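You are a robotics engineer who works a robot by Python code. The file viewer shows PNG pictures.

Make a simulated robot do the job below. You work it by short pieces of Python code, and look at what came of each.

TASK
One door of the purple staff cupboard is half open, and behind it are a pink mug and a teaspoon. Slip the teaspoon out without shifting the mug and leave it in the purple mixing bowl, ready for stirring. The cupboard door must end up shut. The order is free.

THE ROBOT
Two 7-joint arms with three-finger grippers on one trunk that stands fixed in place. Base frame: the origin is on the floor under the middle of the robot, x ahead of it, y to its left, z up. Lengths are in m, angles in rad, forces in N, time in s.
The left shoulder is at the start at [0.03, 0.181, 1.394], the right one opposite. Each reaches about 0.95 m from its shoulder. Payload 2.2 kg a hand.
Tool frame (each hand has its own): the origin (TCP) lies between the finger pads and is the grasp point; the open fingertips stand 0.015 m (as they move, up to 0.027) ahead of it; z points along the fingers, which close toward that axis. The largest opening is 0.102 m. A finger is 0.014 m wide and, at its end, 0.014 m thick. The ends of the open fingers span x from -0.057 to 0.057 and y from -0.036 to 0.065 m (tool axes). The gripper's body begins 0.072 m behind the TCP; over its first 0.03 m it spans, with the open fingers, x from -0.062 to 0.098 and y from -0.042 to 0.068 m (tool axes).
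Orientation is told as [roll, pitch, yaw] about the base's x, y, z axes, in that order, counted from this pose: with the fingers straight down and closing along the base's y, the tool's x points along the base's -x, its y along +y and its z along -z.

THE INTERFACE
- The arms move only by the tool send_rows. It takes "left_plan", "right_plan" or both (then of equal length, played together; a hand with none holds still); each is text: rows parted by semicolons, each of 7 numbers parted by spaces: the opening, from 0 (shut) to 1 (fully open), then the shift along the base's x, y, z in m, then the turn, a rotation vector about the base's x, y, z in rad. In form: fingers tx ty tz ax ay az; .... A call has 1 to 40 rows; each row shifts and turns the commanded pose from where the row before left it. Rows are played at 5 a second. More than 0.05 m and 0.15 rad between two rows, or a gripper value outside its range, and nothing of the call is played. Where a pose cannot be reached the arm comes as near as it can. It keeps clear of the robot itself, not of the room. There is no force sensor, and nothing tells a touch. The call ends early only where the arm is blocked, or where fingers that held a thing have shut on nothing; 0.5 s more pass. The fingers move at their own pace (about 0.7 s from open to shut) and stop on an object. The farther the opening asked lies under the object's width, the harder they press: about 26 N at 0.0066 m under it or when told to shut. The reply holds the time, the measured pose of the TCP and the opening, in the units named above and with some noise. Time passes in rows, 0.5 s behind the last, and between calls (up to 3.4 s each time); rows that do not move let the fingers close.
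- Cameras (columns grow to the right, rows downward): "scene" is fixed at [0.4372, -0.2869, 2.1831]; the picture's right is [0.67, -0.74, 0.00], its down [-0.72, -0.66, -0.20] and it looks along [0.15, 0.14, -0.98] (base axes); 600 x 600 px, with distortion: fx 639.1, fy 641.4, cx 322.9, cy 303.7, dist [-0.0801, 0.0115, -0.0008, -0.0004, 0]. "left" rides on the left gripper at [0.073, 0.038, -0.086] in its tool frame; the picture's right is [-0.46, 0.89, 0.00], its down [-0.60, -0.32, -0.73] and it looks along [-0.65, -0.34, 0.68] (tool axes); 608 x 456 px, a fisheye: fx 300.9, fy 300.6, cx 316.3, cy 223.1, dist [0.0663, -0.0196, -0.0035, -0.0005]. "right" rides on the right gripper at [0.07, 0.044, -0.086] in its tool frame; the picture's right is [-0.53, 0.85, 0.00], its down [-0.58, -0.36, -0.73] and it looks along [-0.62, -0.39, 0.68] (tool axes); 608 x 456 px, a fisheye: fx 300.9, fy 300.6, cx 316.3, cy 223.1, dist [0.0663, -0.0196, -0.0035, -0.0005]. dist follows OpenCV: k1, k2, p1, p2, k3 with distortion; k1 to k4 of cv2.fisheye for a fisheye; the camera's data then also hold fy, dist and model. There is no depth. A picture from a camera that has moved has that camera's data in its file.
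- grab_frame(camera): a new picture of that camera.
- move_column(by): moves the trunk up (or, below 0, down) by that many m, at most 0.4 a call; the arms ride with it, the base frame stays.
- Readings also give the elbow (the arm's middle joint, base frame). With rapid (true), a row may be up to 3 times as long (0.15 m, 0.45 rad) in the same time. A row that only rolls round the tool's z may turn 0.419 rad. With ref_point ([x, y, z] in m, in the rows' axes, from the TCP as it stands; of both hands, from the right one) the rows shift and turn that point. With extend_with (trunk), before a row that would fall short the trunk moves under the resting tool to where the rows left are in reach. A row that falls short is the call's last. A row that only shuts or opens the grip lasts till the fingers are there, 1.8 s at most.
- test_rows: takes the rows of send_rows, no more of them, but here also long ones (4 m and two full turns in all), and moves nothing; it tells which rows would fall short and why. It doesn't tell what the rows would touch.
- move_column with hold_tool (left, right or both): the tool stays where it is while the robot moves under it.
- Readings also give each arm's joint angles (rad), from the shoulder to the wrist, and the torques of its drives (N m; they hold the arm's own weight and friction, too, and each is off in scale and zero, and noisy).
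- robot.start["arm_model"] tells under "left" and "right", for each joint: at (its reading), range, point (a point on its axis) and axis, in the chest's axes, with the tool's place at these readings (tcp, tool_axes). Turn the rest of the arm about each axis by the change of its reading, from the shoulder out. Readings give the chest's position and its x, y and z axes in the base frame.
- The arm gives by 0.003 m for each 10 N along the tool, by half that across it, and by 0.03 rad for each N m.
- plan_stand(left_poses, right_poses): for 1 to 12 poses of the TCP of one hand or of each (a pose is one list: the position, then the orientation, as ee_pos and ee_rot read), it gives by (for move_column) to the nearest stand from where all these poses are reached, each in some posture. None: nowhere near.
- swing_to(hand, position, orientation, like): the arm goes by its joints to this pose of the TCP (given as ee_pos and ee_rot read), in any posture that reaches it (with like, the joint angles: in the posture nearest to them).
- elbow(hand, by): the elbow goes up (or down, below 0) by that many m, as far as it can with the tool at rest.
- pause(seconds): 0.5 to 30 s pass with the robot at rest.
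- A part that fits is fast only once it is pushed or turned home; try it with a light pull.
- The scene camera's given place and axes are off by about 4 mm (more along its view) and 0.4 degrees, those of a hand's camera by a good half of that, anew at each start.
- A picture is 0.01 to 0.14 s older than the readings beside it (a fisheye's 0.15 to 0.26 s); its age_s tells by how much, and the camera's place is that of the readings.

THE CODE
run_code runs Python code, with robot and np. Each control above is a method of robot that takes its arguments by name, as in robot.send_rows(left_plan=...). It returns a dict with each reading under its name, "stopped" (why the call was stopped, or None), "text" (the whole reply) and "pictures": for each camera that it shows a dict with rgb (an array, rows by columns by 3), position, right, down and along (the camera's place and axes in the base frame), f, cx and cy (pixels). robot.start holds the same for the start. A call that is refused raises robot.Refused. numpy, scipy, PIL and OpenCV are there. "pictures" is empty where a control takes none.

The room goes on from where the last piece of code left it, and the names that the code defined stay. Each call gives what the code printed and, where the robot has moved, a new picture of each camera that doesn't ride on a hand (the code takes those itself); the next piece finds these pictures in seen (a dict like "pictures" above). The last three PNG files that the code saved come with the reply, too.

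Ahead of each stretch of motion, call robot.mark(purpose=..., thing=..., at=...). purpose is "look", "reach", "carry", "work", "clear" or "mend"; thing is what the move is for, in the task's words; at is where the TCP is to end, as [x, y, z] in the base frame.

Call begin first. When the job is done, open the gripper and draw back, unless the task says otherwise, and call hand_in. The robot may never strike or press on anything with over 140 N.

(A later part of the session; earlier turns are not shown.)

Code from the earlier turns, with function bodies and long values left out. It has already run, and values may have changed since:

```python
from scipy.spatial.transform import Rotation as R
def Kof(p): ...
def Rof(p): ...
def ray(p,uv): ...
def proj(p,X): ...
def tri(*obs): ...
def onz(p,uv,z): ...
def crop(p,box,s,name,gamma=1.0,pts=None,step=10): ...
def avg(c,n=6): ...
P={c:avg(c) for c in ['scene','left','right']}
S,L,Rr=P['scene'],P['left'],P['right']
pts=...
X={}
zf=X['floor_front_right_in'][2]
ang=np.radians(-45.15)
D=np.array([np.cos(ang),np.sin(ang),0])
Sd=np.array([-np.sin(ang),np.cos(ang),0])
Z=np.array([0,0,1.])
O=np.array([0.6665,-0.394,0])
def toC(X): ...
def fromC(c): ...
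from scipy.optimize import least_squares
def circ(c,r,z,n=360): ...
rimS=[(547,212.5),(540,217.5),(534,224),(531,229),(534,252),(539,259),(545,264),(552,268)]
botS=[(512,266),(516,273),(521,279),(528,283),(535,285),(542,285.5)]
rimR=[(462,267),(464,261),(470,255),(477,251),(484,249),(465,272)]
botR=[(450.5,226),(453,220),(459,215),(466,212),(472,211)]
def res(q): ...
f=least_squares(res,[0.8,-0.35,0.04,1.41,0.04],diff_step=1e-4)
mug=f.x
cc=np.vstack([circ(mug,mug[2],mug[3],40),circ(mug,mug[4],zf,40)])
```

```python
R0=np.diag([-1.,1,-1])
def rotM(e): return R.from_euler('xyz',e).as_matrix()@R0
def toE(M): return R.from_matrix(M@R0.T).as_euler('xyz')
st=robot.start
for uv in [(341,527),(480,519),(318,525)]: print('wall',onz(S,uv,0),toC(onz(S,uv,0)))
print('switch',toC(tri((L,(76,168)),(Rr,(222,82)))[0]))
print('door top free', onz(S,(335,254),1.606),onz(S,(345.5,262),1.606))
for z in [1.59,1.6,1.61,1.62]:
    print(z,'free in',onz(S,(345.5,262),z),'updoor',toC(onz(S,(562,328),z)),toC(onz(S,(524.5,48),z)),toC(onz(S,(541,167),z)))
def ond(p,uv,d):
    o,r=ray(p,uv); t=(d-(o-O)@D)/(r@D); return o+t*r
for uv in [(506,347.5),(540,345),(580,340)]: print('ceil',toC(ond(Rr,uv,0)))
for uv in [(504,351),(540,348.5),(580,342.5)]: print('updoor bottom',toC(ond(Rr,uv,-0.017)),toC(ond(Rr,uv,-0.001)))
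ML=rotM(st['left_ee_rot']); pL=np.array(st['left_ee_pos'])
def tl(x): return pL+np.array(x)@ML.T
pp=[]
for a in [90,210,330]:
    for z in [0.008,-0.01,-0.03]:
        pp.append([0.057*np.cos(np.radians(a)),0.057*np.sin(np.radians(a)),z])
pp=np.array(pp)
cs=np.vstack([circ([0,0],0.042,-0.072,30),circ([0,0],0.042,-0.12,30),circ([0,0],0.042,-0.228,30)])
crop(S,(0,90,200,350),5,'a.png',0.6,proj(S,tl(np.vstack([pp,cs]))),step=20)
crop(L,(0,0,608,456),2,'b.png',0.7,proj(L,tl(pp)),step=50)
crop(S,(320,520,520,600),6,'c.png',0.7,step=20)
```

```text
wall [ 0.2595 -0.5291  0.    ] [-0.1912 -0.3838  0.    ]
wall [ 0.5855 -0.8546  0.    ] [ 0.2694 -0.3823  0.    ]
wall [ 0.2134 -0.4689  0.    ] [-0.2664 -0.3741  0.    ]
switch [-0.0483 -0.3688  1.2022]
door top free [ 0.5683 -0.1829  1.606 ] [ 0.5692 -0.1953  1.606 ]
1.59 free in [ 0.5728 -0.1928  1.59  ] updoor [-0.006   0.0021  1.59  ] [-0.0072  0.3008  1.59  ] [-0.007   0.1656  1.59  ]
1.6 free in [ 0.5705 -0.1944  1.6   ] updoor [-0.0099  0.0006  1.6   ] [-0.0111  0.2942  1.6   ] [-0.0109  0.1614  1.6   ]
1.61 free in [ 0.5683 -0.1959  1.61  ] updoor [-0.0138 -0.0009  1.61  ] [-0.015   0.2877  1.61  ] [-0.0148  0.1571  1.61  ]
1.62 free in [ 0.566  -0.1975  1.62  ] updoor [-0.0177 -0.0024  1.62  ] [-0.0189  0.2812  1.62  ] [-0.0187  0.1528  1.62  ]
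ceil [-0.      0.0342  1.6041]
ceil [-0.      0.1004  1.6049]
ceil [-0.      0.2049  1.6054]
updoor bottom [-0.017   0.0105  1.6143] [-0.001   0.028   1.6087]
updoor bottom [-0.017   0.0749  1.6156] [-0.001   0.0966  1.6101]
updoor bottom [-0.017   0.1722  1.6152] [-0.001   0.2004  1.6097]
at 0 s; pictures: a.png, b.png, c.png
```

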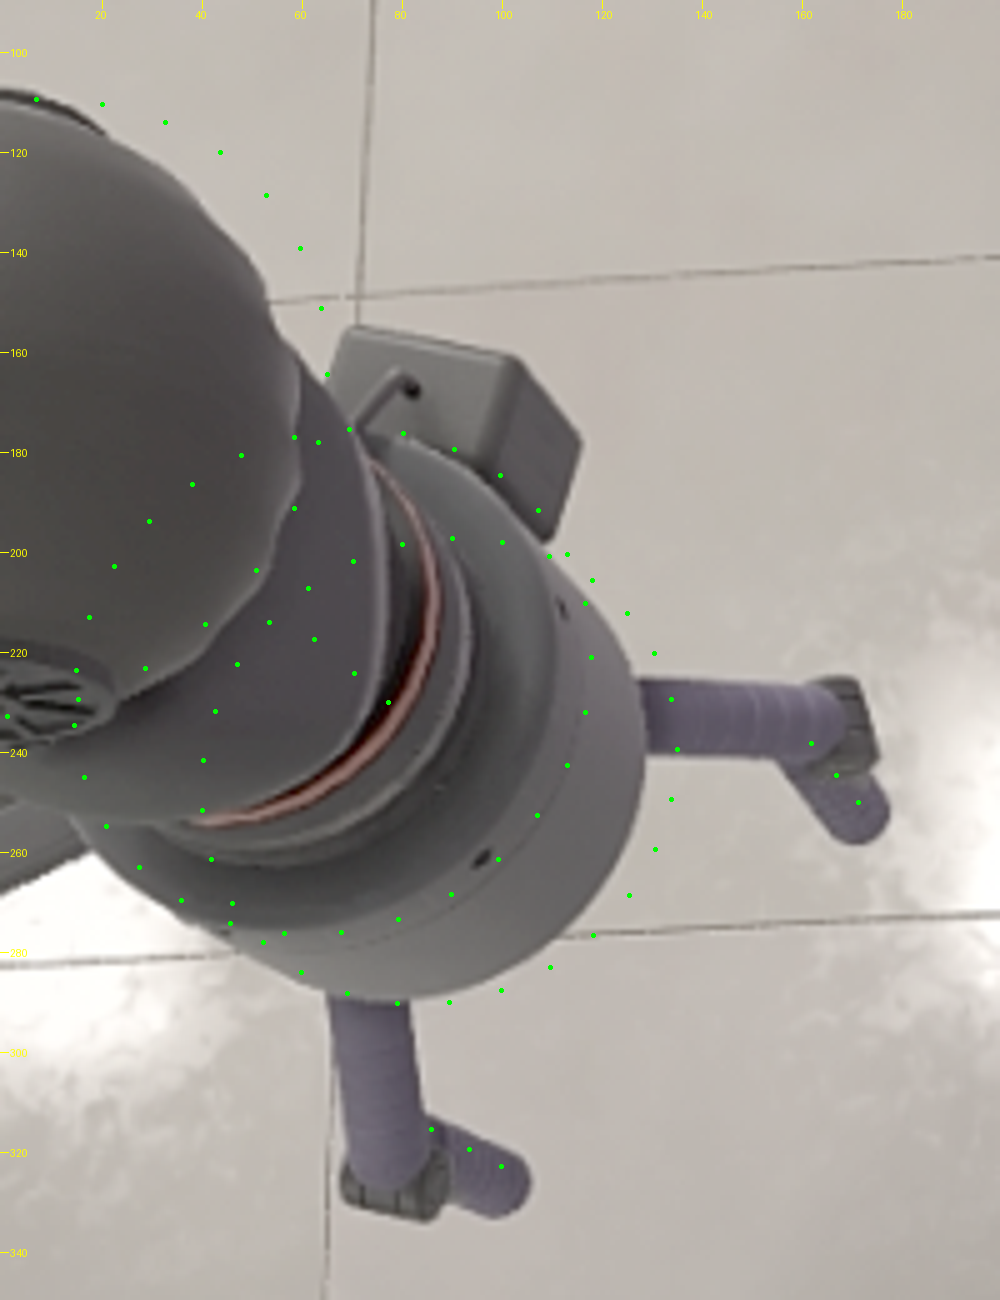

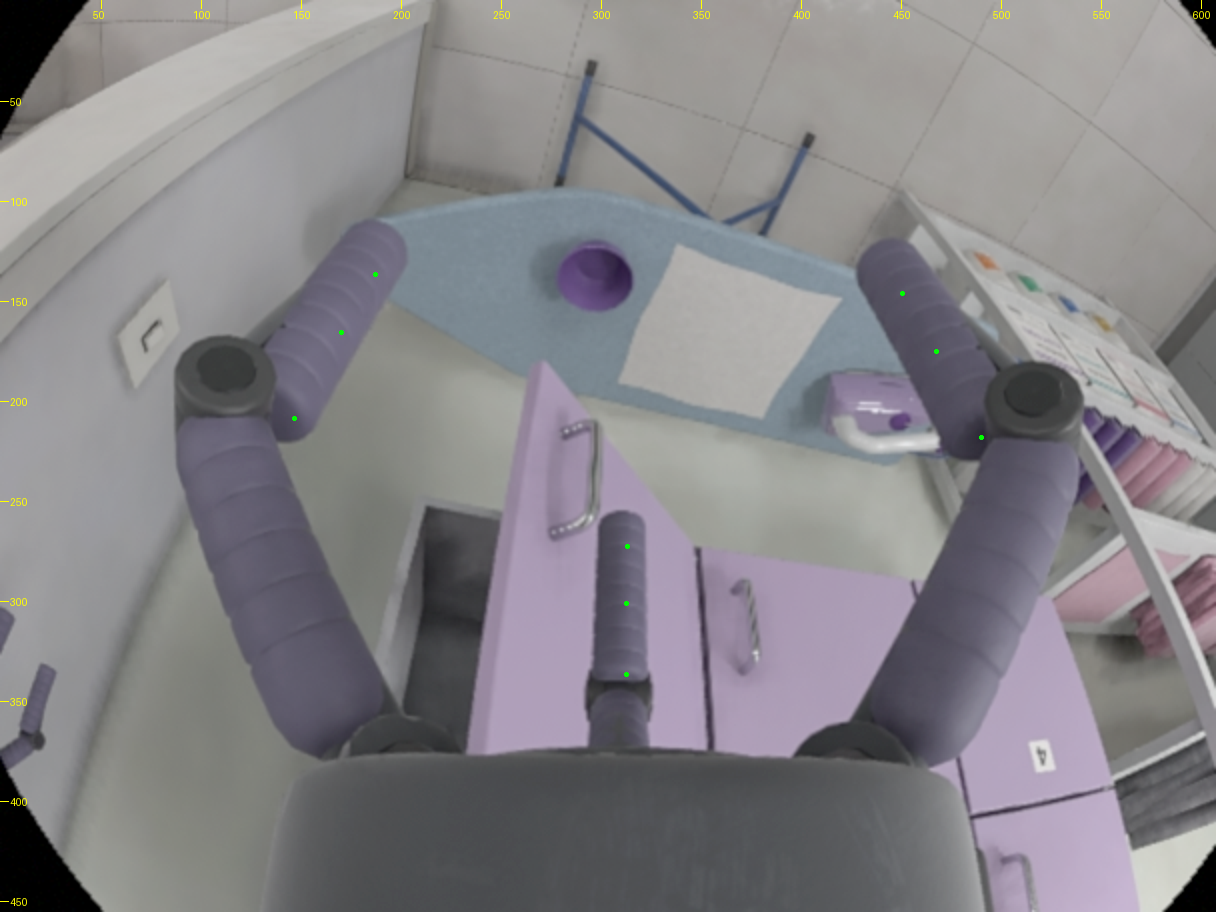

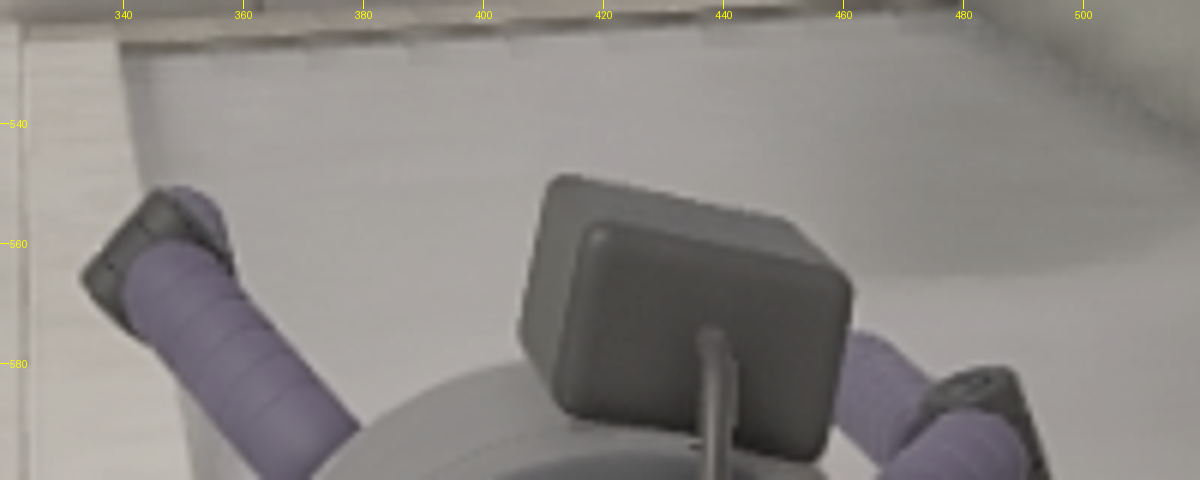

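```python
MR=rotM(st['right_ee_rot']); pR=np.array(st['right_ee_pos'])
def inplane(p,pos,M,uv,a,off):
    o,d=ray(p,uv); o=(o-pos)@M; d=d@M
    er=np.array([np.cos(a),np.sin(a),0]); n=np.array([-np.sin(a),np.cos(a),0]); n*=np.sign(o@n)
    t=(off-o@n)/(d@n); x=o+t*d; return x@er,x[2]
print('mid',inplane(Rr,pR,MR,(521,185),np.radians(90),0.009),inplane(Rr,pR,MR,(113.5,196),np.radians(-30),0.009))
print('base',inplane(Rr,pR,MR,(430,387),np.radians(90),0.010))
print('tip',inplane(Rr,pR,MR,(447,127),np.radians(90),0.0),inplane(Rr,pR,MR,(186,136),np.radians(-30),0.0))
AM=robot.start['arm_model']
def fk(h,q,chest=None):
    m=AM[h]; pts=np.array(m['point']+[m['tcp']],float); ax=np.array(m['axis'],float); T=np.array(m['tool_axes'],float).T
    for i in range(7):
        Rm=R.from_rotvec(ax[i]/np.linalg.norm(ax[i])*(q[i]-m['at'][i])).as_matrix()
        pts[i+1:]=(pts[i+1:]-pts[i])@Rm.T+pts[i]; ax[i+1:]=ax[i+1:]@Rm.T; T=Rm@T
    c=np.array(st['chest position'] if chest is None else chest); A=np.array(st['chest axes']).T
    return pts@A.T+c, A@T
def ik(h,pos,M,q0,chest=None,w=0.01):
    rg=np.array(AM[h]['range']); q0=np.clip(q0,rg[:,0]+1e-3,rg[:,1]-1e-3)
    def r(q):
        p,T=fk(h,q,chest); return np.r_[(p[-1]-pos)*5,R.from_matrix(T@M.T).as_rotvec(),w*(q-q0)]
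    f=least_squares(r,q0,bounds=(rg[:,0],rg[:,1])); return f.x,np.linalg.norm(f.fun[:3])/5,np.linalg.norm(f.fun[3:6])
print(fk('right',st['right_joint angles'])[0])
# bowl
def mask_purple(p):
    a=p['rgb'].astype(float); return ((a[...,2]-a[...,1])>18)&(a[...,1]<0.62*a[...,2])&(a[...,0]>a[...,1])
crop(S,(360,275,440,355),10,'a.png',0.6)
crop(L,(265,105,330,170),12,'b.png',0.6)
crop(Rr,(410,50,475,115),12,'c.png',0.6)
```

```text
mid (np.float64(0.06302349987931317), np.float64(-0.03583687408340401)) (np.float64(0.0637079020525953), np.float64(-0.035818045929225724))
base (np.float64(0.02992980511060747), np.float64(-0.07455195735472991))
tip (np.float64(0.05630797565787277), np.float64(0.011076200636519387)) (np.float64(0.05707220635708242), np.float64(0.010286595371318902))
[[ 0.0307 -0.1233  1.2362]
 [ 0.0306 -0.1807  1.3935]
 [ 0.0498 -0.2487  1.5669]
 [ 0.0585 -0.3161  1.7455]
 [ 0.1521 -0.3593  1.8008]
 [ 0.3724 -0.4291  1.8437]
 [ 0.3723 -0.4291  1.7737]
 [ 0.3724 -0.4291  1.6152]]
at 0 s; pictures: a.png, b.png, c.png
```

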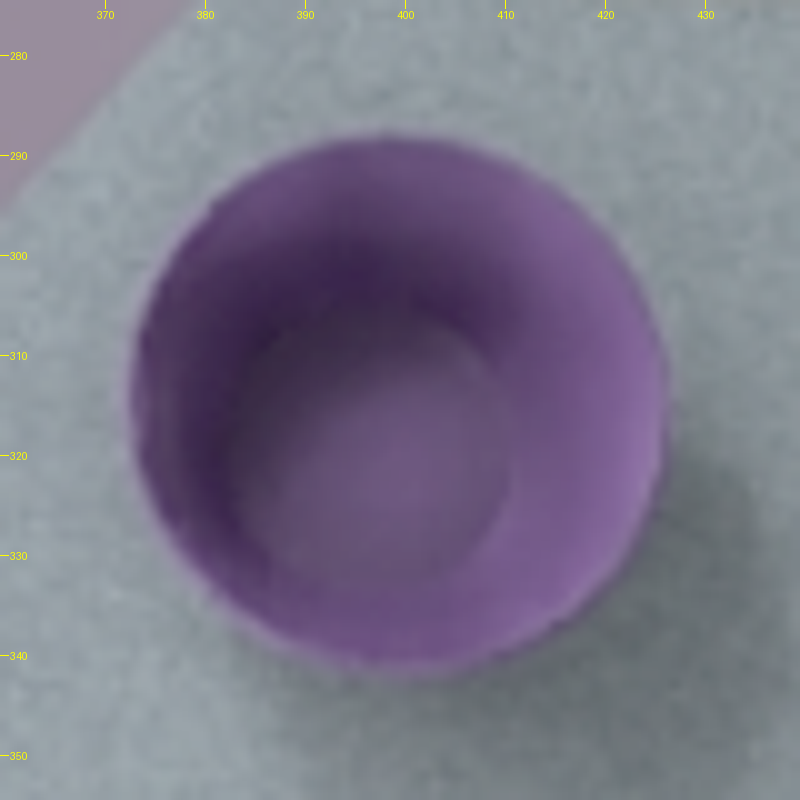

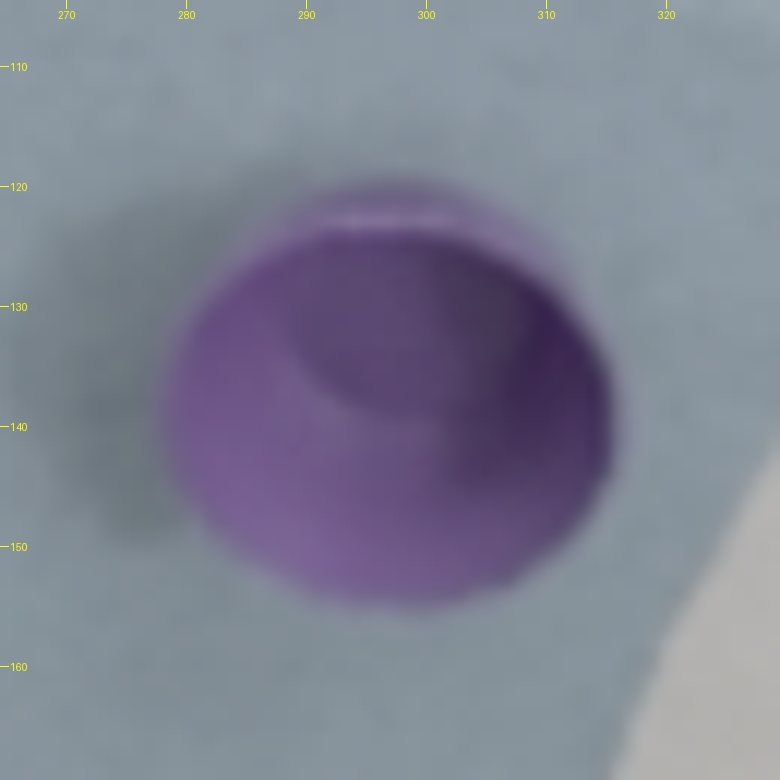

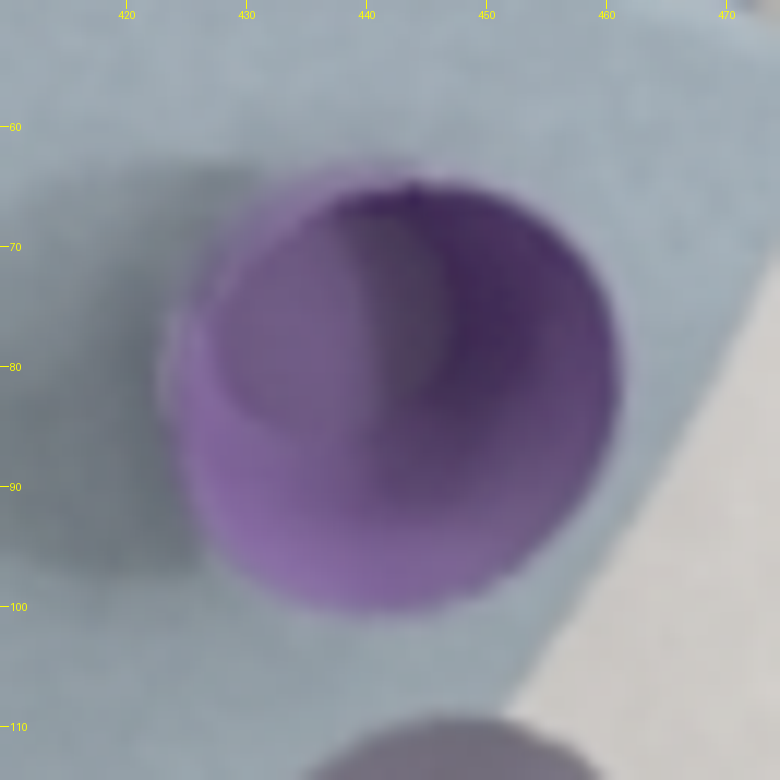

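```python
bb,e=tri((S,(396.7,319.3)),(L,(298.2,130.5)),(Rr,(437,76)));print('bowl bottom',bb,e)
br,e=tri((S,(399.4,315)),(L,(297,139)),(Rr,(442.8,82.7)));print('rim',br,e,np.linalg.norm(onz(S,(372.4,315),br[2])-onz(S,(426.4,315),br[2]))/2)
def seg(a,b,r,n=8): return [[*(np.array(a)+(np.array(b)-a)*t),r] for t in np.linspace(0,1,n)]
def hand_model(w,h='right'):
    r=w/2+0.007; rm=r+0.0065; Lp=0.051; zm=-0.0745+np.sqrt(Lp**2-(rm-0.030)**2)
    F=[];B=[]
    for a in np.radians([90,210,330]):
        e=np.array([np.cos(a),np.sin(a),0])
        F+=seg(e*r+Z*(zm+0.006),e*r+Z*(zm+0.045),0.007,14)
        F+=seg(e*rm+Z*zm,e*0.03+Z*-0.0745,0.0095,8)
    for z in np.linspace(-0.082,-0.13,5):
        for a in np.linspace(0,2*np.pi,24,endpoint=False): B.append([0.032*np.cos(a),0.032*np.sin(a),z,0.011])
    B+=seg([0,0,-0.13],[0,0,-0.2],0.042,5); B.append([0,0,-0.2285,0.048])
    c=np.array([0.07,0.044,-0.086]) if h=='right' else np.array([0.073,0.038,-0.086]); al=np.array([-0.62,-0.39,0.68])
    B+=seg(c-al*0.008,c-al*0.022,0.024,2)
    return np.array(F),np.array(B)
def sdbox(p,lo,hi):
    lo=np.array(lo);hi=np.array(hi); q=np.maximum(lo-p,p-hi); return np.linalg.norm(np.maximum(q,0),axis=1)+np.minimum(q.max(1),0)
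def sdmug(p):
    rr=np.hypot(p[:,0]-mug[0],p[:,1]-mug[1]); return sdbox(np.stack([rr,p[:,2]],1),[mug[2]-0.004,zf],[mug[2],mug[3]])
def obst(p):
    c=toC(p)
    return {'ceil':np.minimum(sdbox(c,[0,-0.013,1.602],[0.3,1,2.0]),sdbox(c,[-0.019,-0.013,1.612],[0,1,2])),
     'uph':sdbox(c,[-0.056,0.024,1.655],[0,0.04,1.78]),
     'rwall':sdbox(c,[0,-0.014,1.3],[0.3,0,2]),'floor':sdbox(c,[0,-0.014,1.298],[0.3,1,1.313]),
     'door':sdbox(p,[0.567,-0.197,1.303],[0.87,-0.181,1.612]),'wall':sdbox(c,[-0.28,-0.6,0],[0.3,-0.36,2.5]),
     'board':sdbox(c,[-0.19,-0.3,0.84],[0.25,1,0.88]),'mug':sdmug(p)}
def clear(pos,M,w,q=None,h='right',chest=None,extra=None):
    F,B=hand_model(w,h); A=np.vstack([F,B]+([extra] if extra is not None else [])); p=A[:,:3]@M.T+pos; r=A[:,3]
    if q is not None:
        J,_=fk(h,q,chest); a=np.array(seg(J[4],J[5],0.045)+seg(J[3],J[4],0.06)+seg(J[2],J[3],0.06)); p=np.vstack([p,a[:,:3]]); r=np.r_[r,a[:,3]]
    return {k:round(float((v-r).min()),3) for k,v in obst(p).items()}
def graspM(pitch,yaw,k,axis=D):
    p,y=np.radians([pitch,yaw]); z=np.cos(p)*(np.cos(y)*D+np.sin(y)*Sd)-np.sin(p)*Z
    c=np.cross(z,axis); c/=np.linalg.norm(c)   # points to the right
    x=np.cross(c,z); M=np.stack([x,c,z],1)
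    return M@R.from_rotvec([0,0,np.radians(60*k)]).as_matrix()
G=fromC([0.084,0.144,1.408])
q0=np.array(st['right_joint angles'])
for pitch,yaw in [(40,15),(45,15),(45,25),(48,25),(45,35),(42,40)]:
    for k in range(6):
        M=graspM(pitch,yaw,k); pos=G-M[:,2]*0.005
        q,e1,e2=ik('right',pos,M,q0)
        cam=toC(pos+M@[0.07,0.044,-0.086])
        c=clear(pos,M,0.03,q)
        print(pitch,yaw,k,'rot',round(np.degrees(R.from_matrix(M@MR.T).magnitude())),q.round(2),round(e1,4),round(e2,3),'cam',cam.round(3),[c[x] for x in ['ceil','uph','rwall','door','mug']])
```

```text
bowl bottom [ 0.715  -0.2421  0.8794] [0.0017, 0.001, 0.0008]
rim [ 0.7144 -0.2425  0.9302] [0.002, 0.0016, 0.0014] 0.05407137944419932
40 15 0 rot 133 [ 0.03  0.87 -0.12  1.07 -1.1   0.68 -1.73] 0.0 0.0 cam [0.064 0.069 1.503] [0.04, 0.064, 0.031, 0.017, 0.0]
40 15 1 rot 82 [ 0.03  0.86 -0.09  1.05 -1.09  0.68 -0.69] 0.0 0.0 cam [0.015 0.048 1.44 ] [0.04, 0.064, 0.005, 0.017, -0.008]
40 15 2 rot 51 [ 0.03  0.83 -0.03  1.02 -1.09  0.68  0.36] 0.0 0.0 cam [-0.033  0.105  1.403] [0.04, 0.064, 0.075, 0.017, 0.0]
40 15 3 rot 71 [ 0.03  0.77  0.09  0.94 -1.08  0.69  1.39] 0.0 0.001 cam [-0.03   0.183  1.43 ] [0.04, 0.065, 0.075, 0.002, -0.008]
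40 15 4 rot 120 [ 0.03  0.66  0.4   0.7  -1.02  0.72  2.36] 0.0001 0.001 cam [0.019 0.204 1.493] [0.04, 0.066, 0.075, 0.017, 0.0]
40 15 5 rot 173 [ 0.03  0.88 -0.14  1.08  2.04 -0.68  0.37] 0.0001 0.001 cam [0.066 0.147 1.53 ] [0.027, 0.064, 0.075, 0.017, -0.008]
45 15 0 rot 133 [ 0.03  0.92 -0.14  0.96 -0.91  0.78 -1.95] 0.0 0.0 cam [0.073 0.073 1.508] [0.021, 0.05, 0.035, 0.024, 0.002]
45 15 1 rot 81 [ 0.03  0.91 -0.13  0.95 -0.91  0.78 -0.9 ] 0.0 0.0 cam [0.02  0.048 1.45 ] [0.021, 0.05, 0.006, 0.024, -0.005]
45 15 2 rot 46 [ 0.03  0.9  -0.1   0.94 -0.91  0.78  0.14] 0.0 0.0 cam [-0.032  0.102  1.414] [0.021, 0.05, 0.075, 0.024, 0.002]
45 15 3 rot 67 [ 0.03  0.88 -0.05  0.91 -0.91  0.78  1.19] 0.0 0.0 cam [-0.029  0.182  1.437] [0.021, 0.05, 0.075, 0.004, -0.005]
45 15 4 rot 117 [ 0.03  0.83  0.07  0.83 -0.9   0.79  2.22] 0.0 0.001 cam [0.024 0.207 1.495] [0.021, 0.05, 0.075, 0.024, 0.002]
45 15 5 rot 172 [ 0.04  0.73  0.69  0.03 -0.73  0.97  3.  ] 0.0011 0.016 cam [0.075 0.152 1.53 ] [0.02, 0.055, 0.075, 0.022, -0.005]
45 25 0 rot 131 [ 0.07  0.87 -0.13  1.02 -0.76  0.66 -1.98] 0.0 0.0 cam [0.079 0.059 1.497] [0.013, 0.038, 0.019, 0.05, 0.004]
45 25 1 rot 79 [ 0.07  0.86 -0.12  1.01 -0.76  0.66 -0.93] 0.0 0.0 cam [0.023 0.041 1.438] [0.013, 0.038, -0.002, 0.05, -0.005]
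45 25 2 rot 45 [ 0.07  0.85 -0.09  0.99 -0.76  0.66  0.11] 0.0 0.0 cam [-0.03   0.099  1.414] [0.013, 0.038, 0.051, 0.05, 0.004]
45 25 3 rot 69 [ 0.07  0.82 -0.04  0.96 -0.76  0.66  1.16] 0.0 0.0 cam [-0.028  0.175  1.448] [0.013, 0.038, 0.051, 0.011, -0.005]
45 25 4 rot 119 [ 0.07  0.77  0.09  0.88 -0.75  0.67  2.19] 0.0 0.001 cam [0.028 0.192 1.506] [0.013, 0.038, 0.051, 0.044, 0.004]
45 25 5 rot 174 [ 0.07  0.65  0.79  0.03 -0.58  0.88  3.  ] 0.0001 0.001 cam [0.082 0.134 1.531] [0.013, 0.041, 0.051, 0.043, -0.005]
48 25 0 rot 132 [ 0.07  0.91 -0.15  0.94 -0.68  0.75 -2.09] 0.0 0.0 cam [0.084 0.062 1.5  ] [0.001, 0.03, 0.023, 0.053, 0.004]
48 25 1 rot 78 [ 0.07  0.91 -0.14  0.93 -0.68  0.75 -1.04] 0.0 0.0 cam [0.026 0.042 1.444] [0.001, 0.03, -0.001, 0.053, -0.003]
48 25 2 rot 43 [ 0.07  0.9  -0.12  0.93 -0.68  0.75  0.01] 0.0 0.0 cam [-0.029  0.098  1.42 ] [0.001, 0.03, 0.049, 0.053, 0.004]
48 25 3 rot 66 [ 0.07  0.88 -0.09  0.91 -0.68  0.75  1.05] 0.0 0.0 cam [-0.027  0.174  1.452] [0.001, 0.03, 0.049, 0.012, -0.003]
48 25 4 rot 117 [ 0.07  0.86 -0.04  0.88 -0.67  0.75  2.09] 0.0 0.001 cam [0.031 0.195 1.507] [0.001, 0.03, 0.049, 0.044, 0.004]
48 25 5 rot 173 [ 0.07  0.69  0.59  0.24 -0.58  0.89  3.  ] 0.0001 0.001 cam [0.087 0.139 1.531] [0.001, 0.035, 0.049, 0.047, -0.003]
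45 35 0 rot 130 [ 0.11  0.85 -0.13  1.03 -0.52  0.59 -2.13] 0.0 0.0 cam [0.088 0.049 1.486] [0.003, 0.033, 0.007, 0.076, 0.001]
45 35 1 rot 78 [ 0.11  0.84 -0.12  1.02 -0.52  0.59 -1.08] 0.0 0.0 cam [0.029 0.036 1.43 ] [0.003, 0.033, -0.008, 0.076, -0.004]
45 35 2 rot 45 [ 0.11  0.83 -0.1   1.01 -0.52  0.59 -0.04] 0.0 0.0 cam [-0.028  0.095  1.416] [0.003, 0.033, 0.023, 0.076, 0.001]
45 35 3 rot 70 [ 0.11  0.82 -0.07  0.99 -0.52  0.6   1.01] 0.0 0.0 cam [-0.026  0.165  1.459] [0.003, 0.033, 0.023, 0.02, -0.004]
45 35 4 rot 120 [ 0.11  0.79 -0.01  0.96 -0.52  0.6   2.05] 0.0 0.001 cam [0.034 0.178 1.515] [0.003, 0.033, 0.023, 0.06, 0.001]
45 35 5 rot 175 [ 0.11  0.59  0.57  0.44 -0.44  0.71  3.  ] 0.0001 0.001 cam [0.091 0.12  1.528] [0.003, 0.034, 0.023, 0.072, -0.004]
42 40 0 rot 129 [ 0.14  0.81 -0.12  1.09 -0.41  0.49 -2.18] 0.0 0.001 cam [0.09  0.042 1.476] [0.008, 0.04, -0.001, 0.089, -0.002]
42 40 1 rot 78 [ 0.14  0.8  -0.1   1.08 -0.41  0.49 -1.13] 0.0 0.0 cam [0.03  0.034 1.419] [0.008, 0.04, -0.01, 0.089, -0.006]
42 40 2 rot 48 [ 0.14  0.79 -0.08  1.07 -0.41  0.49 -0.09] 0.0 0.0 cam [-0.028  0.093  1.413] [0.008, 0.04, 0.011, 0.079, -0.002]
42 40 3 rot 73 [ 0.14  0.78 -0.05  1.05 -0.4   0.49  0.96] 0.0 0.0 cam [-0.025  0.159  1.462] [0.008, 0.04, 0.011, 0.025, -0.006]
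42 40 4 rot 123 [ 0.14  0.75  0.01  1.01 -0.4   0.5   2.  ] 0.0 0.001 cam [0.035 0.167 1.518] [0.008, 0.041, 0.011, 0.07, -0.002]
42 40 5 rot 177 [ 0.14  0.6   0.4   0.72 -0.36  0.55  3.  ] 0.0001 0.001 cam [0.092 0.108 1.525] [0.008, 0.042, 0.011, 0.087, -0.006]
at 0 s; pictures: none, as the robot has not moved
```

```python
from scipy.interpolate import CubicSpline, PchipInterpolator
from scipy.spatial.transform import Slerp, RotationSpline
def ease(n,a=0.25):
    t=(np.arange(n)+.5)/n; v=np.minimum(1,np.minimum(t,1-t)/a+0.12); return np.cumsum(v)/v.sum()
def path(wps,n,ts=None,a=0.25):
    ps=np.array([w[0] for w in wps]); Ms=R.from_matrix([w[1] for w in wps]); gs=[w[2] for w in wps]
    if ts is None:
        dl=np.maximum(np.linalg.norm(np.diff(ps,axis=0),axis=1)/0.05,(Ms[1:]*Ms[:-1].inv()).magnitude()/0.15); ts=np.r_[0,np.cumsum(dl)]/dl.sum()
    u=np.clip(ease(n,a),0,ts[-1])
    pp=PchipInterpolator(ts,ps)(u); MM=(RotationSpline(ts,Ms) if len(wps)>2 else Slerp(ts,Ms))(u).as_matrix(); gg=np.interp(u,ts,gs)
    return [(wps[0][0],wps[0][1],gs[0])]+list(zip(pp,MM,gg))
def rows(pl):
    out=[];mx=[0,0]
    for a,b in zip(pl[:-1],pl[1:]):
        d=b[0]-a[0]; r=R.from_matrix(b[1]@a[1].T).as_rotvec(); mx=[max(mx[0],np.linalg.norm(d)),max(mx[1],np.linalg.norm(r))]
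        out.append(' '.join(f'{x:.5f}' for x in [b[2],*d,*r]))
    print('rows',len(out),'max step',np.round(mx,3)); return '; '.join(out)
def check(pl,q,h='right',chest=None,extra=None,every=1):
    q=np.array(q)
    for i,(p,M,g) in enumerate(pl):
        q,e1,e2=ik(h,p,M,q,chest)
        if i%every==0 or i==len(pl)-1:
            c=clear(p,M,g*0.102,q,h,chest,extra); print(i,toC(p).round(3),q.round(2),round(e1,3),{k:v for k,v in c.items() if v<0.06})
    return q
Mg=graspM(45,15,4); Pg=G-Mg[:,2]*0.005
Ppre=Pg-Mg[:,2]*0.05
Plook=fromC([-0.045,0.075,1.455]); Mlook=graspM(45,22,4)
g0=0.03/0.102
pl1=path([(pR,MR,0.98),(fromC([-0.135,-0.04,1.49]),Slerp([0,1],R.from_matrix([MR,Mlook]))(0.65).as_matrix(),0.5),(Plook,Mlook,g0)],19)
q=check(pl1,st['right_joint angles'])
pl2=path([(Plook,Mlook,g0),(Ppre,Mg,g0),(Pg,Mg,g0)],10)
check(pl2,q)
print(robot.test_rows(right_plan=rows(pl1+pl2[1:]))['text'])
```

```text
0 [-0.179 -0.233  1.613] [ 0.23  0.11 -0.26  1.44 -0.34  1.75 -0.31] 0.0 {'wall': 0.023}
1 [-0.18  -0.229  1.609] [ 0.23  0.11 -0.25  1.46 -0.33  1.73 -0.28] 0.0 {'wall': 0.024}
2 [-0.181 -0.221  1.603] [ 0.23  0.09 -0.25  1.49 -0.31  1.69 -0.21] 0.0 {'wall': 0.025}
3 [-0.182 -0.209  1.593] [ 0.23  0.07 -0.24  1.53 -0.29  1.63 -0.12] 0.0 {'wall': 0.028}
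4 [-0.183 -0.193  1.58 ] [ 0.22  0.05 -0.22  1.59 -0.26  1.54  0.01] 0.0 {'wall': 0.032}
5 [-0.182 -0.173  1.566] [ 0.21  0.03 -0.2   1.64 -0.23  1.44  0.15] 0.0 {'wall': 0.037}
6 [-0.179 -0.153  1.552] [ 0.2   0.02 -0.18  1.69 -0.21  1.33  0.29] 0.0 {'wall': 0.044}
7 [-0.175 -0.133  1.54 ] [ 0.18  0.01 -0.16  1.74 -0.21  1.22  0.44] 0.0 {'wall': 0.05}
8 [-0.17  -0.113  1.528] [ 0.16  0.01 -0.14  1.78 -0.22  1.11  0.59] 0.0 {'wall': 0.056}
9 [-0.162 -0.094  1.517] [ 0.14  0.01 -0.12  1.81 -0.24  1.    0.75] 0.0 {}
10 [-0.154 -0.074  1.506] [ 0.12  0.02 -0.1   1.83 -0.28  0.9   0.92] 0.0 {}
11 [-0.144 -0.055  1.497] [ 0.1   0.04 -0.08  1.84 -0.34  0.8   1.11] 0.0 {}
12 [-0.133 -0.036  1.488] [ 0.08  0.06 -0.06  1.84 -0.42  0.72  1.32] 0.0 {'door': 0.036}
13 [-0.119 -0.017  1.48 ] [ 0.06  0.1  -0.03  1.82 -0.54  0.65  1.56] 0.0 {'door': 0.01}
14 [-0.104  0.004  1.473] [ 0.03  0.14 -0.01  1.79 -0.67  0.6   1.82] 0.0 {'door': -0.002}
15 [-0.087  0.026  1.467] [ 0.01  0.2   0.02  1.73 -0.82  0.59  2.09] 0.0 {'door': -0.004}
16 [-0.071  0.046  1.462] [-0.01  0.25  0.04  1.67 -0.94  0.59  2.31] 0.0 {'rwall': 0.055, 'door': -0.005}
17 [-0.059  0.06   1.458] [-0.02  0.3   0.06  1.61 -1.02  0.61  2.46] 0.0 {'rwall': 0.055, 'door': -0.004}
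18 [-0.05   0.07   1.456] [-0.03  0.33  0.06  1.57 -1.06  0.62  2.56] 0.0 {'rwall': 0.058, 'door': -0.003}
19 [-0.045  0.075  1.455] [-0.03  0.35  0.07  1.55 -1.08  0.63  2.6 ] 0.0 {'door': -0.002}
0 [-0.045  0.075  1.455] [-0.03  0.35  0.07  1.55 -1.08  0.63  2.6 ] 0.0 {'door': -0.002}
1 [-0.039  0.08   1.455] [-0.03  0.38  0.06  1.52 -1.07  0.64  2.58] 0.0 {'door': -0.002}
2 [-0.026  0.09   1.455] [-0.03  0.43  0.04  1.46 -1.06  0.67  2.54] 0.0 {'door': -0.002}
3 [-0.008  0.103  1.454] [-0.03  0.51  0.02  1.37 -1.03  0.7   2.49] 0.0 {'ceil': 0.052, 'door': -0.001, 'mug': 0.05}
4 [0.008 0.114 1.453] [-0.03  0.58 -0.    1.28 -1.01  0.73  2.44] 0.0 {'ceil': 0.045, 'uph': 0.053, 'door': 0.0, 'mug': 0.034}
5 [0.024 0.123 1.451] [-0.02  0.65 -0.03  1.19 -0.99  0.76  2.38] 0.0 {'ceil': 0.038, 'uph': 0.046, 'door': 0.001, 'mug': 0.02}
6 [0.039 0.131 1.448] [-0.02  0.72 -0.05  1.11 -0.97  0.79  2.33] 0.0 {'ceil': 0.03, 'uph': 0.041, 'door': 0.004, 'mug': 0.013}
7 [0.053 0.137 1.444] [-0.01  0.79 -0.07  1.03 -0.94  0.8   2.28] 0.0 {'ceil': 0.023, 'uph': 0.04, 'door': 0.009, 'mug': 0.01}
8 [0.067 0.141 1.43 ] [ 0.01  0.84 -0.08  0.97 -0.92  0.8   2.26] 0.0 {'ceil': 0.023, 'uph': 0.042, 'door': 0.016, 'mug': 0.009}
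9 [0.077 0.143 1.417] [ 0.03  0.88 -0.08  0.94 -0.92  0.78  2.24] 0.0 {'ceil': 0.021, 'uph': 0.047, 'door': 0.022, 'mug': 0.008}
10 [0.081 0.143 1.412] [ 0.03  0.89 -0.08  0.93 -0.91  0.78  2.24] 0.0 {'ceil': 0.021, 'uph': 0.05, 'door': 0.024, 'mug': 0.002}
rows 29 max step [0.029 0.135]
every row is in reach
at 0 s; pictures: scene
```

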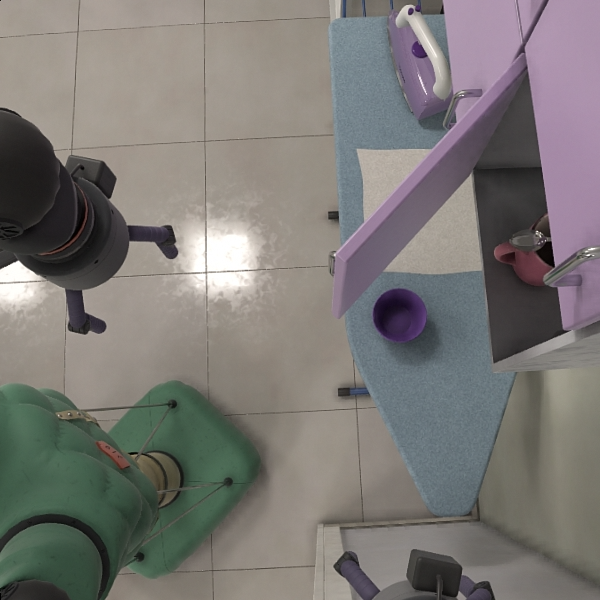

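```python
Ppre=Pg-Mg[:,2]*0.045+np.array([-0.004,-0.012,0])
Plook=np.array([0.685,-0.337,1.452]); Mlook=graspM(45,20,4)
Mmid=Slerp([0,1],R.from_matrix([MR,Mlook]))(0.7).as_matrix()
pl1=path([(pR,MR,0.98),(np.array([0.545,-0.342,1.485]),Mmid,0.4),(Plook,Mlook,g0)],18)
q=check(pl1,st['right_joint angles'])
pl2=path([(Plook,Mlook,g0),(Ppre,Mg,g0),(Pg,Mg,g0)],10)
check(pl2,q); print(Ppre,Pg)
print(robot.test_rows(right_plan=rows(pl1+pl2[1:]))['text'])
```

```text
0 [-0.179 -0.233  1.613] [ 0.23  0.11 -0.26  1.44 -0.34  1.75 -0.31] 0.0 {'wall': 0.023}
1 [-0.18  -0.23   1.609] [ 0.24  0.1  -0.25  1.46 -0.33  1.73 -0.28] 0.0 {'wall': 0.023}
2 [-0.183 -0.223  1.602] [ 0.24  0.08 -0.25  1.5  -0.31  1.68 -0.21] 0.0 {'wall': 0.024}
3 [-0.185 -0.212  1.592] [ 0.23  0.06 -0.23  1.55 -0.28  1.61 -0.11] 0.0 {'wall': 0.025}
4 [-0.186 -0.197  1.578] [ 0.23  0.03 -0.22  1.61 -0.25  1.52  0.02] 0.0 {'wall': 0.029}
5 [-0.185 -0.18   1.564] [ 0.22  0.01 -0.2   1.68 -0.23  1.41  0.17] 0.0 {'wall': 0.034}
6 [-0.181 -0.161  1.551] [ 0.21 -0.01 -0.18  1.73 -0.21  1.3   0.31] 0.0 {'wall': 0.04}
7 [-0.176 -0.142  1.538] [ 0.2  -0.02 -0.16  1.78 -0.21  1.18  0.46] 0.0 {'wall': 0.047}
8 [-0.169 -0.123  1.526] [ 0.18 -0.02 -0.14  1.81 -0.23  1.07  0.62] 0.0 {'wall': 0.055}
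9 [-0.159 -0.104  1.514] [ 0.16 -0.02 -0.12  1.84 -0.26  0.95  0.8 ] 0.0 {}
10 [-0.148 -0.084  1.504] [ 0.14 -0.   -0.1   1.86 -0.31  0.85  0.98] 0.0 {}
11 [-0.135 -0.066  1.494] [ 0.12  0.02 -0.07  1.87 -0.39  0.75  1.19] 0.0 {}
12 [-0.121 -0.048  1.484] [ 0.1   0.05 -0.05  1.86 -0.49  0.67  1.43] 0.0 {'door': 0.04}
13 [-0.104 -0.028  1.475] [ 0.08  0.1  -0.02  1.83 -0.63  0.61  1.7 ] 0.0 {'door': 0.02}
14 [-0.083 -0.005  1.467] [ 0.06  0.16  0.01  1.77 -0.79  0.58  1.98] 0.0 {'rwall': 0.052, 'door': 0.018}
15 [-0.062  0.018  1.461] [ 0.04  0.22  0.03  1.7  -0.92  0.58  2.23] 0.0 {'rwall': 0.038, 'door': 0.019}
16 [-0.045  0.035  1.456] [ 0.03  0.28  0.05  1.63 -1.01  0.6   2.4 ] 0.0 {'rwall': 0.028, 'door': 0.02}
17 [-0.033  0.047  1.453] [ 0.02  0.33  0.06  1.58 -1.06  0.61  2.5 ] 0.0 {'rwall': 0.03, 'door': 0.021}
18 [-0.027  0.053  1.452] [ 0.01  0.35  0.06  1.55 -1.08  0.62  2.55] 0.0 {'rwall': 0.033, 'door': 0.022}
0 [-0.027  0.053  1.452] [ 0.01  0.35  0.06  1.55 -1.08  0.62  2.55] 0.0 {'rwall': 0.033, 'door': 0.022}
1 [-0.022  0.058  1.452] [ 0.01  0.37  0.05  1.52 -1.07  0.63  2.53] 0.0 {'rwall': 0.035, 'door': 0.022}
2 [-0.01   0.068  1.452] [ 0.01  0.43  0.04  1.46 -1.05  0.65  2.5 ] 0.0 {'ceil': 0.055, 'rwall': 0.035, 'door': 0.022}
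3 [0.006 0.082 1.451] [ 0.01  0.5   0.02  1.38 -1.03  0.68  2.45] 0.0 {'ceil': 0.047, 'uph': 0.053, 'rwall': 0.039, 'door': 0.021, 'mug': 0.044}
4 [0.02  0.095 1.45 ] [ 0.01  0.57 -0.    1.3  -1.01  0.71  2.41] 0.0 {'ceil': 0.042, 'uph': 0.042, 'rwall': 0.042, 'door': 0.02, 'mug': 0.027}
5 [0.034 0.106 1.448] [ 0.01  0.64 -0.03  1.21 -0.99  0.74  2.36] 0.0 {'ceil': 0.034, 'uph': 0.034, 'rwall': 0.05, 'door': 0.02, 'mug': 0.015}
6 [0.047 0.117 1.445] [ 0.01  0.71 -0.05  1.13 -0.96  0.76  2.32] 0.0 {'ceil': 0.026, 'uph': 0.031, 'rwall': 0.057, 'door': 0.02, 'mug': 0.01}
7 [0.059 0.127 1.442] [ 0.01  0.77 -0.07  1.05 -0.93  0.79  2.27] 0.0 {'ceil': 0.02, 'uph': 0.032, 'door': 0.02, 'mug': 0.011}
8 [0.07  0.135 1.429] [ 0.02  0.83 -0.08  0.98 -0.92  0.79  2.25] 0.0 {'ceil': 0.021, 'uph': 0.039, 'door': 0.022, 'mug': 0.005}
9 [0.078 0.141 1.417] [ 0.03  0.87 -0.08  0.94 -0.91  0.78  2.24] 0.0 {'ceil': 0.02, 'uph': 0.046, 'door': 0.023, 'mug': 0.007}
10 [0.081 0.143 1.412] [ 0.03  0.89 -0.08  0.93 -0.91  0.78  2.24] 0.0 {'ceil': 0.021, 'uph': 0.05, 'door': 0.024, 'mug': 0.002}
[ 0.7933 -0.3462  1.4434] [ 0.8248 -0.3502  1.4115]
rows 28 max step [0.032 0.142]
every row is in reach
at 0 s; pictures: scene
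```

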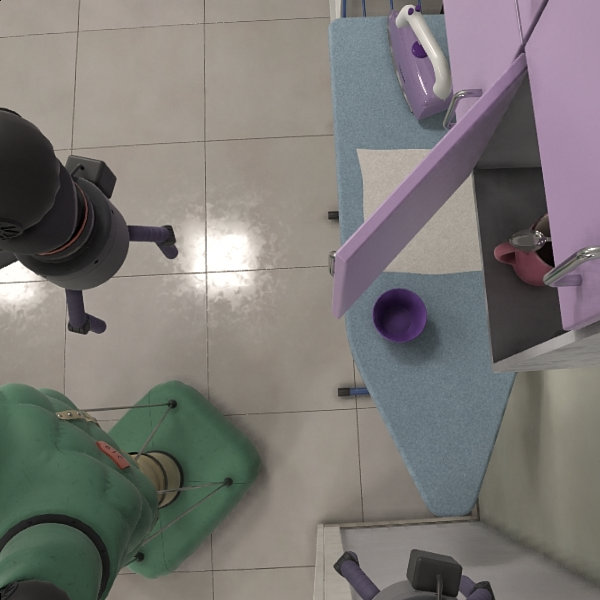

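```python
Plook=np.array([0.73,-0.339,1.452]); Mlook=graspM(45,17,4)
Mmid=Slerp([0,1],R.from_matrix([MR,Mlook]))(0.66).as_matrix()
pl1=path([(pR,MR,0.98),(np.array([0.545,-0.342,1.485]),Mmid,0.4),(Plook,Mlook,g0)],19)
q=check(pl1,st['right_joint angles'])
ok=all(min(v for k,v in clear(p,M,g*0.102).items())>0.014 for p,M,g in pl1); print(ok)
def state(r,h='right'): return np.array(r[h+'_ee_pos']),rotM(r[h+'_ee_rot'])
if ok:
    robot.mark(purpose='reach',thing='teaspoon',at=Pg.round(4).tolist())
    r=robot.send_rows(right_plan=rows(pl1)); print(r['text'])
    R1=avg('right'); 
    crop(R1,(0,0,608,456),2,'a.png',0.7,proj(R1,cc),step=50)
```

```text
0 [-0.179 -0.233  1.613] [ 0.23  0.11 -0.26  1.44 -0.34  1.75 -0.31] 0.0 {'wall': 0.023}
1 [-0.181 -0.23   1.609] [ 0.23  0.1  -0.25  1.46 -0.33  1.73 -0.28] 0.0 {'wall': 0.023}
2 [-0.183 -0.224  1.602] [ 0.23  0.08 -0.25  1.5  -0.31  1.68 -0.22] 0.0 {'wall': 0.024}
3 [-0.186 -0.214  1.592] [ 0.23  0.05 -0.23  1.55 -0.29  1.62 -0.12] 0.0 {'wall': 0.026}
4 [-0.188 -0.2    1.578] [ 0.23  0.03 -0.22  1.62 -0.27  1.53 -0.  ] 0.0 {'wall': 0.029}
5 [-0.187 -0.183  1.564] [ 0.22  0.   -0.2   1.68 -0.24  1.42  0.14] 0.0 {'wall': 0.035}
6 [-0.184 -0.164  1.55 ] [ 0.2  -0.02 -0.18  1.73 -0.23  1.31  0.28] 0.0 {'wall': 0.042}
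7 [-0.179 -0.145  1.537] [ 0.19 -0.02 -0.16  1.78 -0.24  1.2   0.43] 0.0 {'wall': 0.049}
8 [-0.172 -0.125  1.524] [ 0.17 -0.02 -0.14  1.81 -0.25  1.09  0.58] 0.0 {'wall': 0.057}
9 [-0.162 -0.105  1.513] [ 0.15 -0.01 -0.12  1.84 -0.28  0.98  0.75] 0.0 {}
10 [-0.151 -0.086  1.503] [ 0.13  0.01 -0.1   1.85 -0.33  0.88  0.92] 0.0 {}
11 [-0.137 -0.067  1.493] [ 0.11  0.03 -0.08  1.85 -0.4   0.79  1.12] 0.0 {}
12 [-0.122 -0.049  1.485] [ 0.1   0.07 -0.06  1.84 -0.49  0.72  1.33] 0.0 {'door': 0.043}
13 [-0.103 -0.029  1.477] [ 0.08  0.11 -0.03  1.81 -0.6   0.66  1.56] 0.0 {'door': 0.019}
14 [-0.081 -0.005  1.47 ] [ 0.06  0.18 -0.01  1.75 -0.73  0.63  1.81] 0.0 {'rwall': 0.053, 'door': 0.015}
15 [-0.056  0.021  1.463] [ 0.04  0.26  0.01  1.66 -0.86  0.62  2.05] 0.0 {'rwall': 0.03, 'door': 0.015}
16 [-0.032  0.045  1.458] [ 0.02  0.35  0.01  1.56 -0.95  0.64  2.23] 0.0 {'rwall': 0.025, 'door': 0.016}
17 [-0.014  0.064  1.455] [ 0.01  0.43  0.01  1.47 -1.    0.66  2.35] 0.0 {'ceil': 0.058, 'rwall': 0.031, 'door': 0.018}
18 [-0.001  0.077  1.453] [ 0.01  0.48  0.01  1.41 -1.03  0.69  2.42] 0.0 {'ceil': 0.052, 'uph': 0.056, 'rwall': 0.038, 'door': 0.019, 'mug': 0.053}
19 [0.006 0.084 1.452] [ 0.    0.51  0.01  1.37 -1.04  0.7   2.46] 0.0 {'ceil': 0.047, 'uph': 0.054, 'rwall': 0.042, 'door': 0.018, 'mug': 0.044}
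True
rows 19 max step [0.037 0.134]
clock: 5.4
left_ee_pos: [0.4193, -0.0263, 1.5853]
left_ee_rot: [0.0, 0.002, 0.0]
left_gripper_width: 0.1002
left_joint angles: [-0.723, 0.346, 0.007, 1.363, -0.264, 1.66, 0.73]
left_joint torques: [-4.62, -12.92, -10.93, -9.33, -0.04, 0.04, 0.02]
left_elbow: [0.1534, 0.1944, 1.7514]
right_ee_pos: [0.7286, -0.3391, 1.4521]
right_ee_rot: [0.779, -0.084, -1.976]
right_gripper_width: 0.0274
right_joint angles: [-0.003, 0.469, 0.058, 1.36, -1.033, 0.703, 2.447]
right_joint torques: [-7.86, -20.3, -14.82, -9.01, -0.62, -0.65, -0.09]
right_elbow: [0.2418, -0.286, 1.6864]
right joints allow a turn about the tool's z of: [0.524, -5.411]
trunk travel left (down, up): [-0.478, 0.062]
chest position: [0.0043, -0.0012, 1.3926]
chest axes: [[1.0, 0.0, -0.003], [0.0, 1.0, 0.0009], [0.003, -0.0009, 1.0]]
at 5 s; pictures: scene, a.png
```

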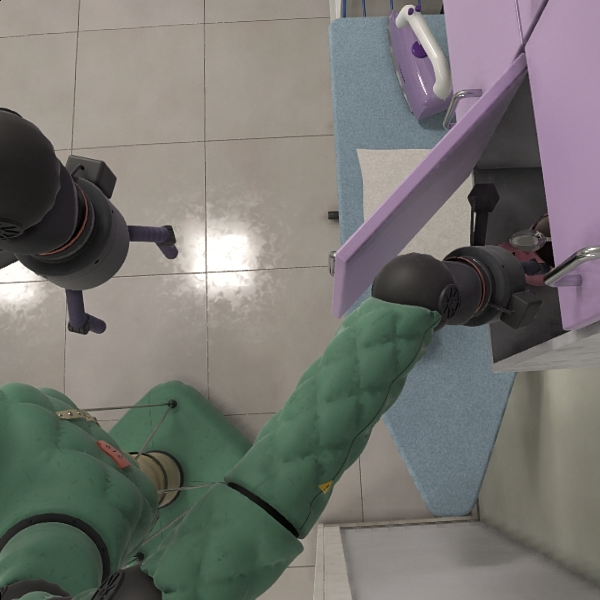

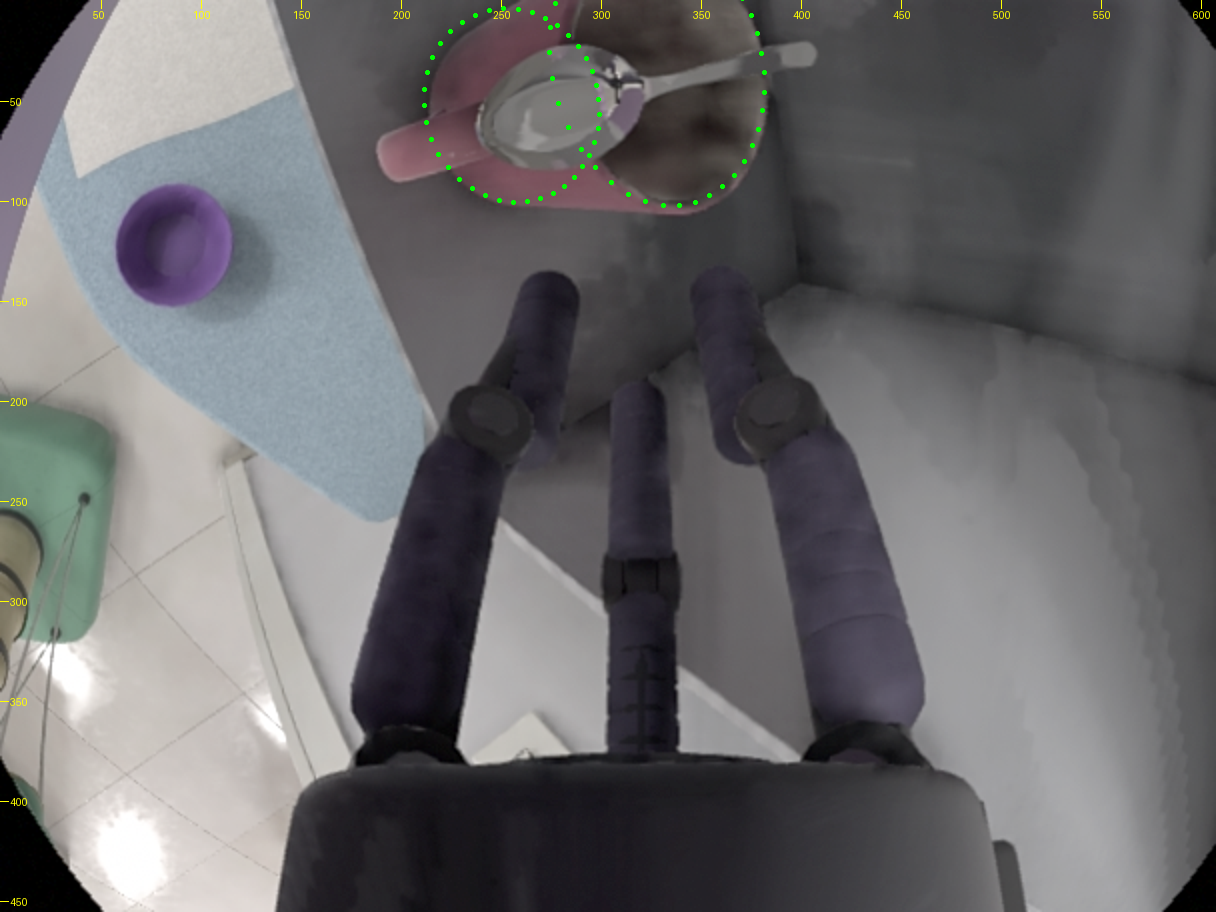

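```python
S1=avg('scene'); r1=r
p1,M1=state(r1)
print(p1,Plook,R.from_matrix(M1@Mlook.T).as_rotvec())
F,B=hand_model(0.0274)
crop(S1,(360,170,600,370),5,'a.png',0.55,proj(S1,np.vstack([F[:,:3],B[-8:,:3]])@M1.T+p1),step=10)
crop(R1,(180,0,420,120),5,'b.png',0.6,step=10)
crop(R1,(210,110,430,320),5,'c.png',0.5,proj(R1,F[:,:3]@M1.T+p1),step=10)
```

```text
[ 0.7286 -0.3391  1.4521] [ 0.73  -0.339  1.452] [-0.001   0.0038  0.004 ]
at 5 s; pictures: a.png, b.png, c.png
```

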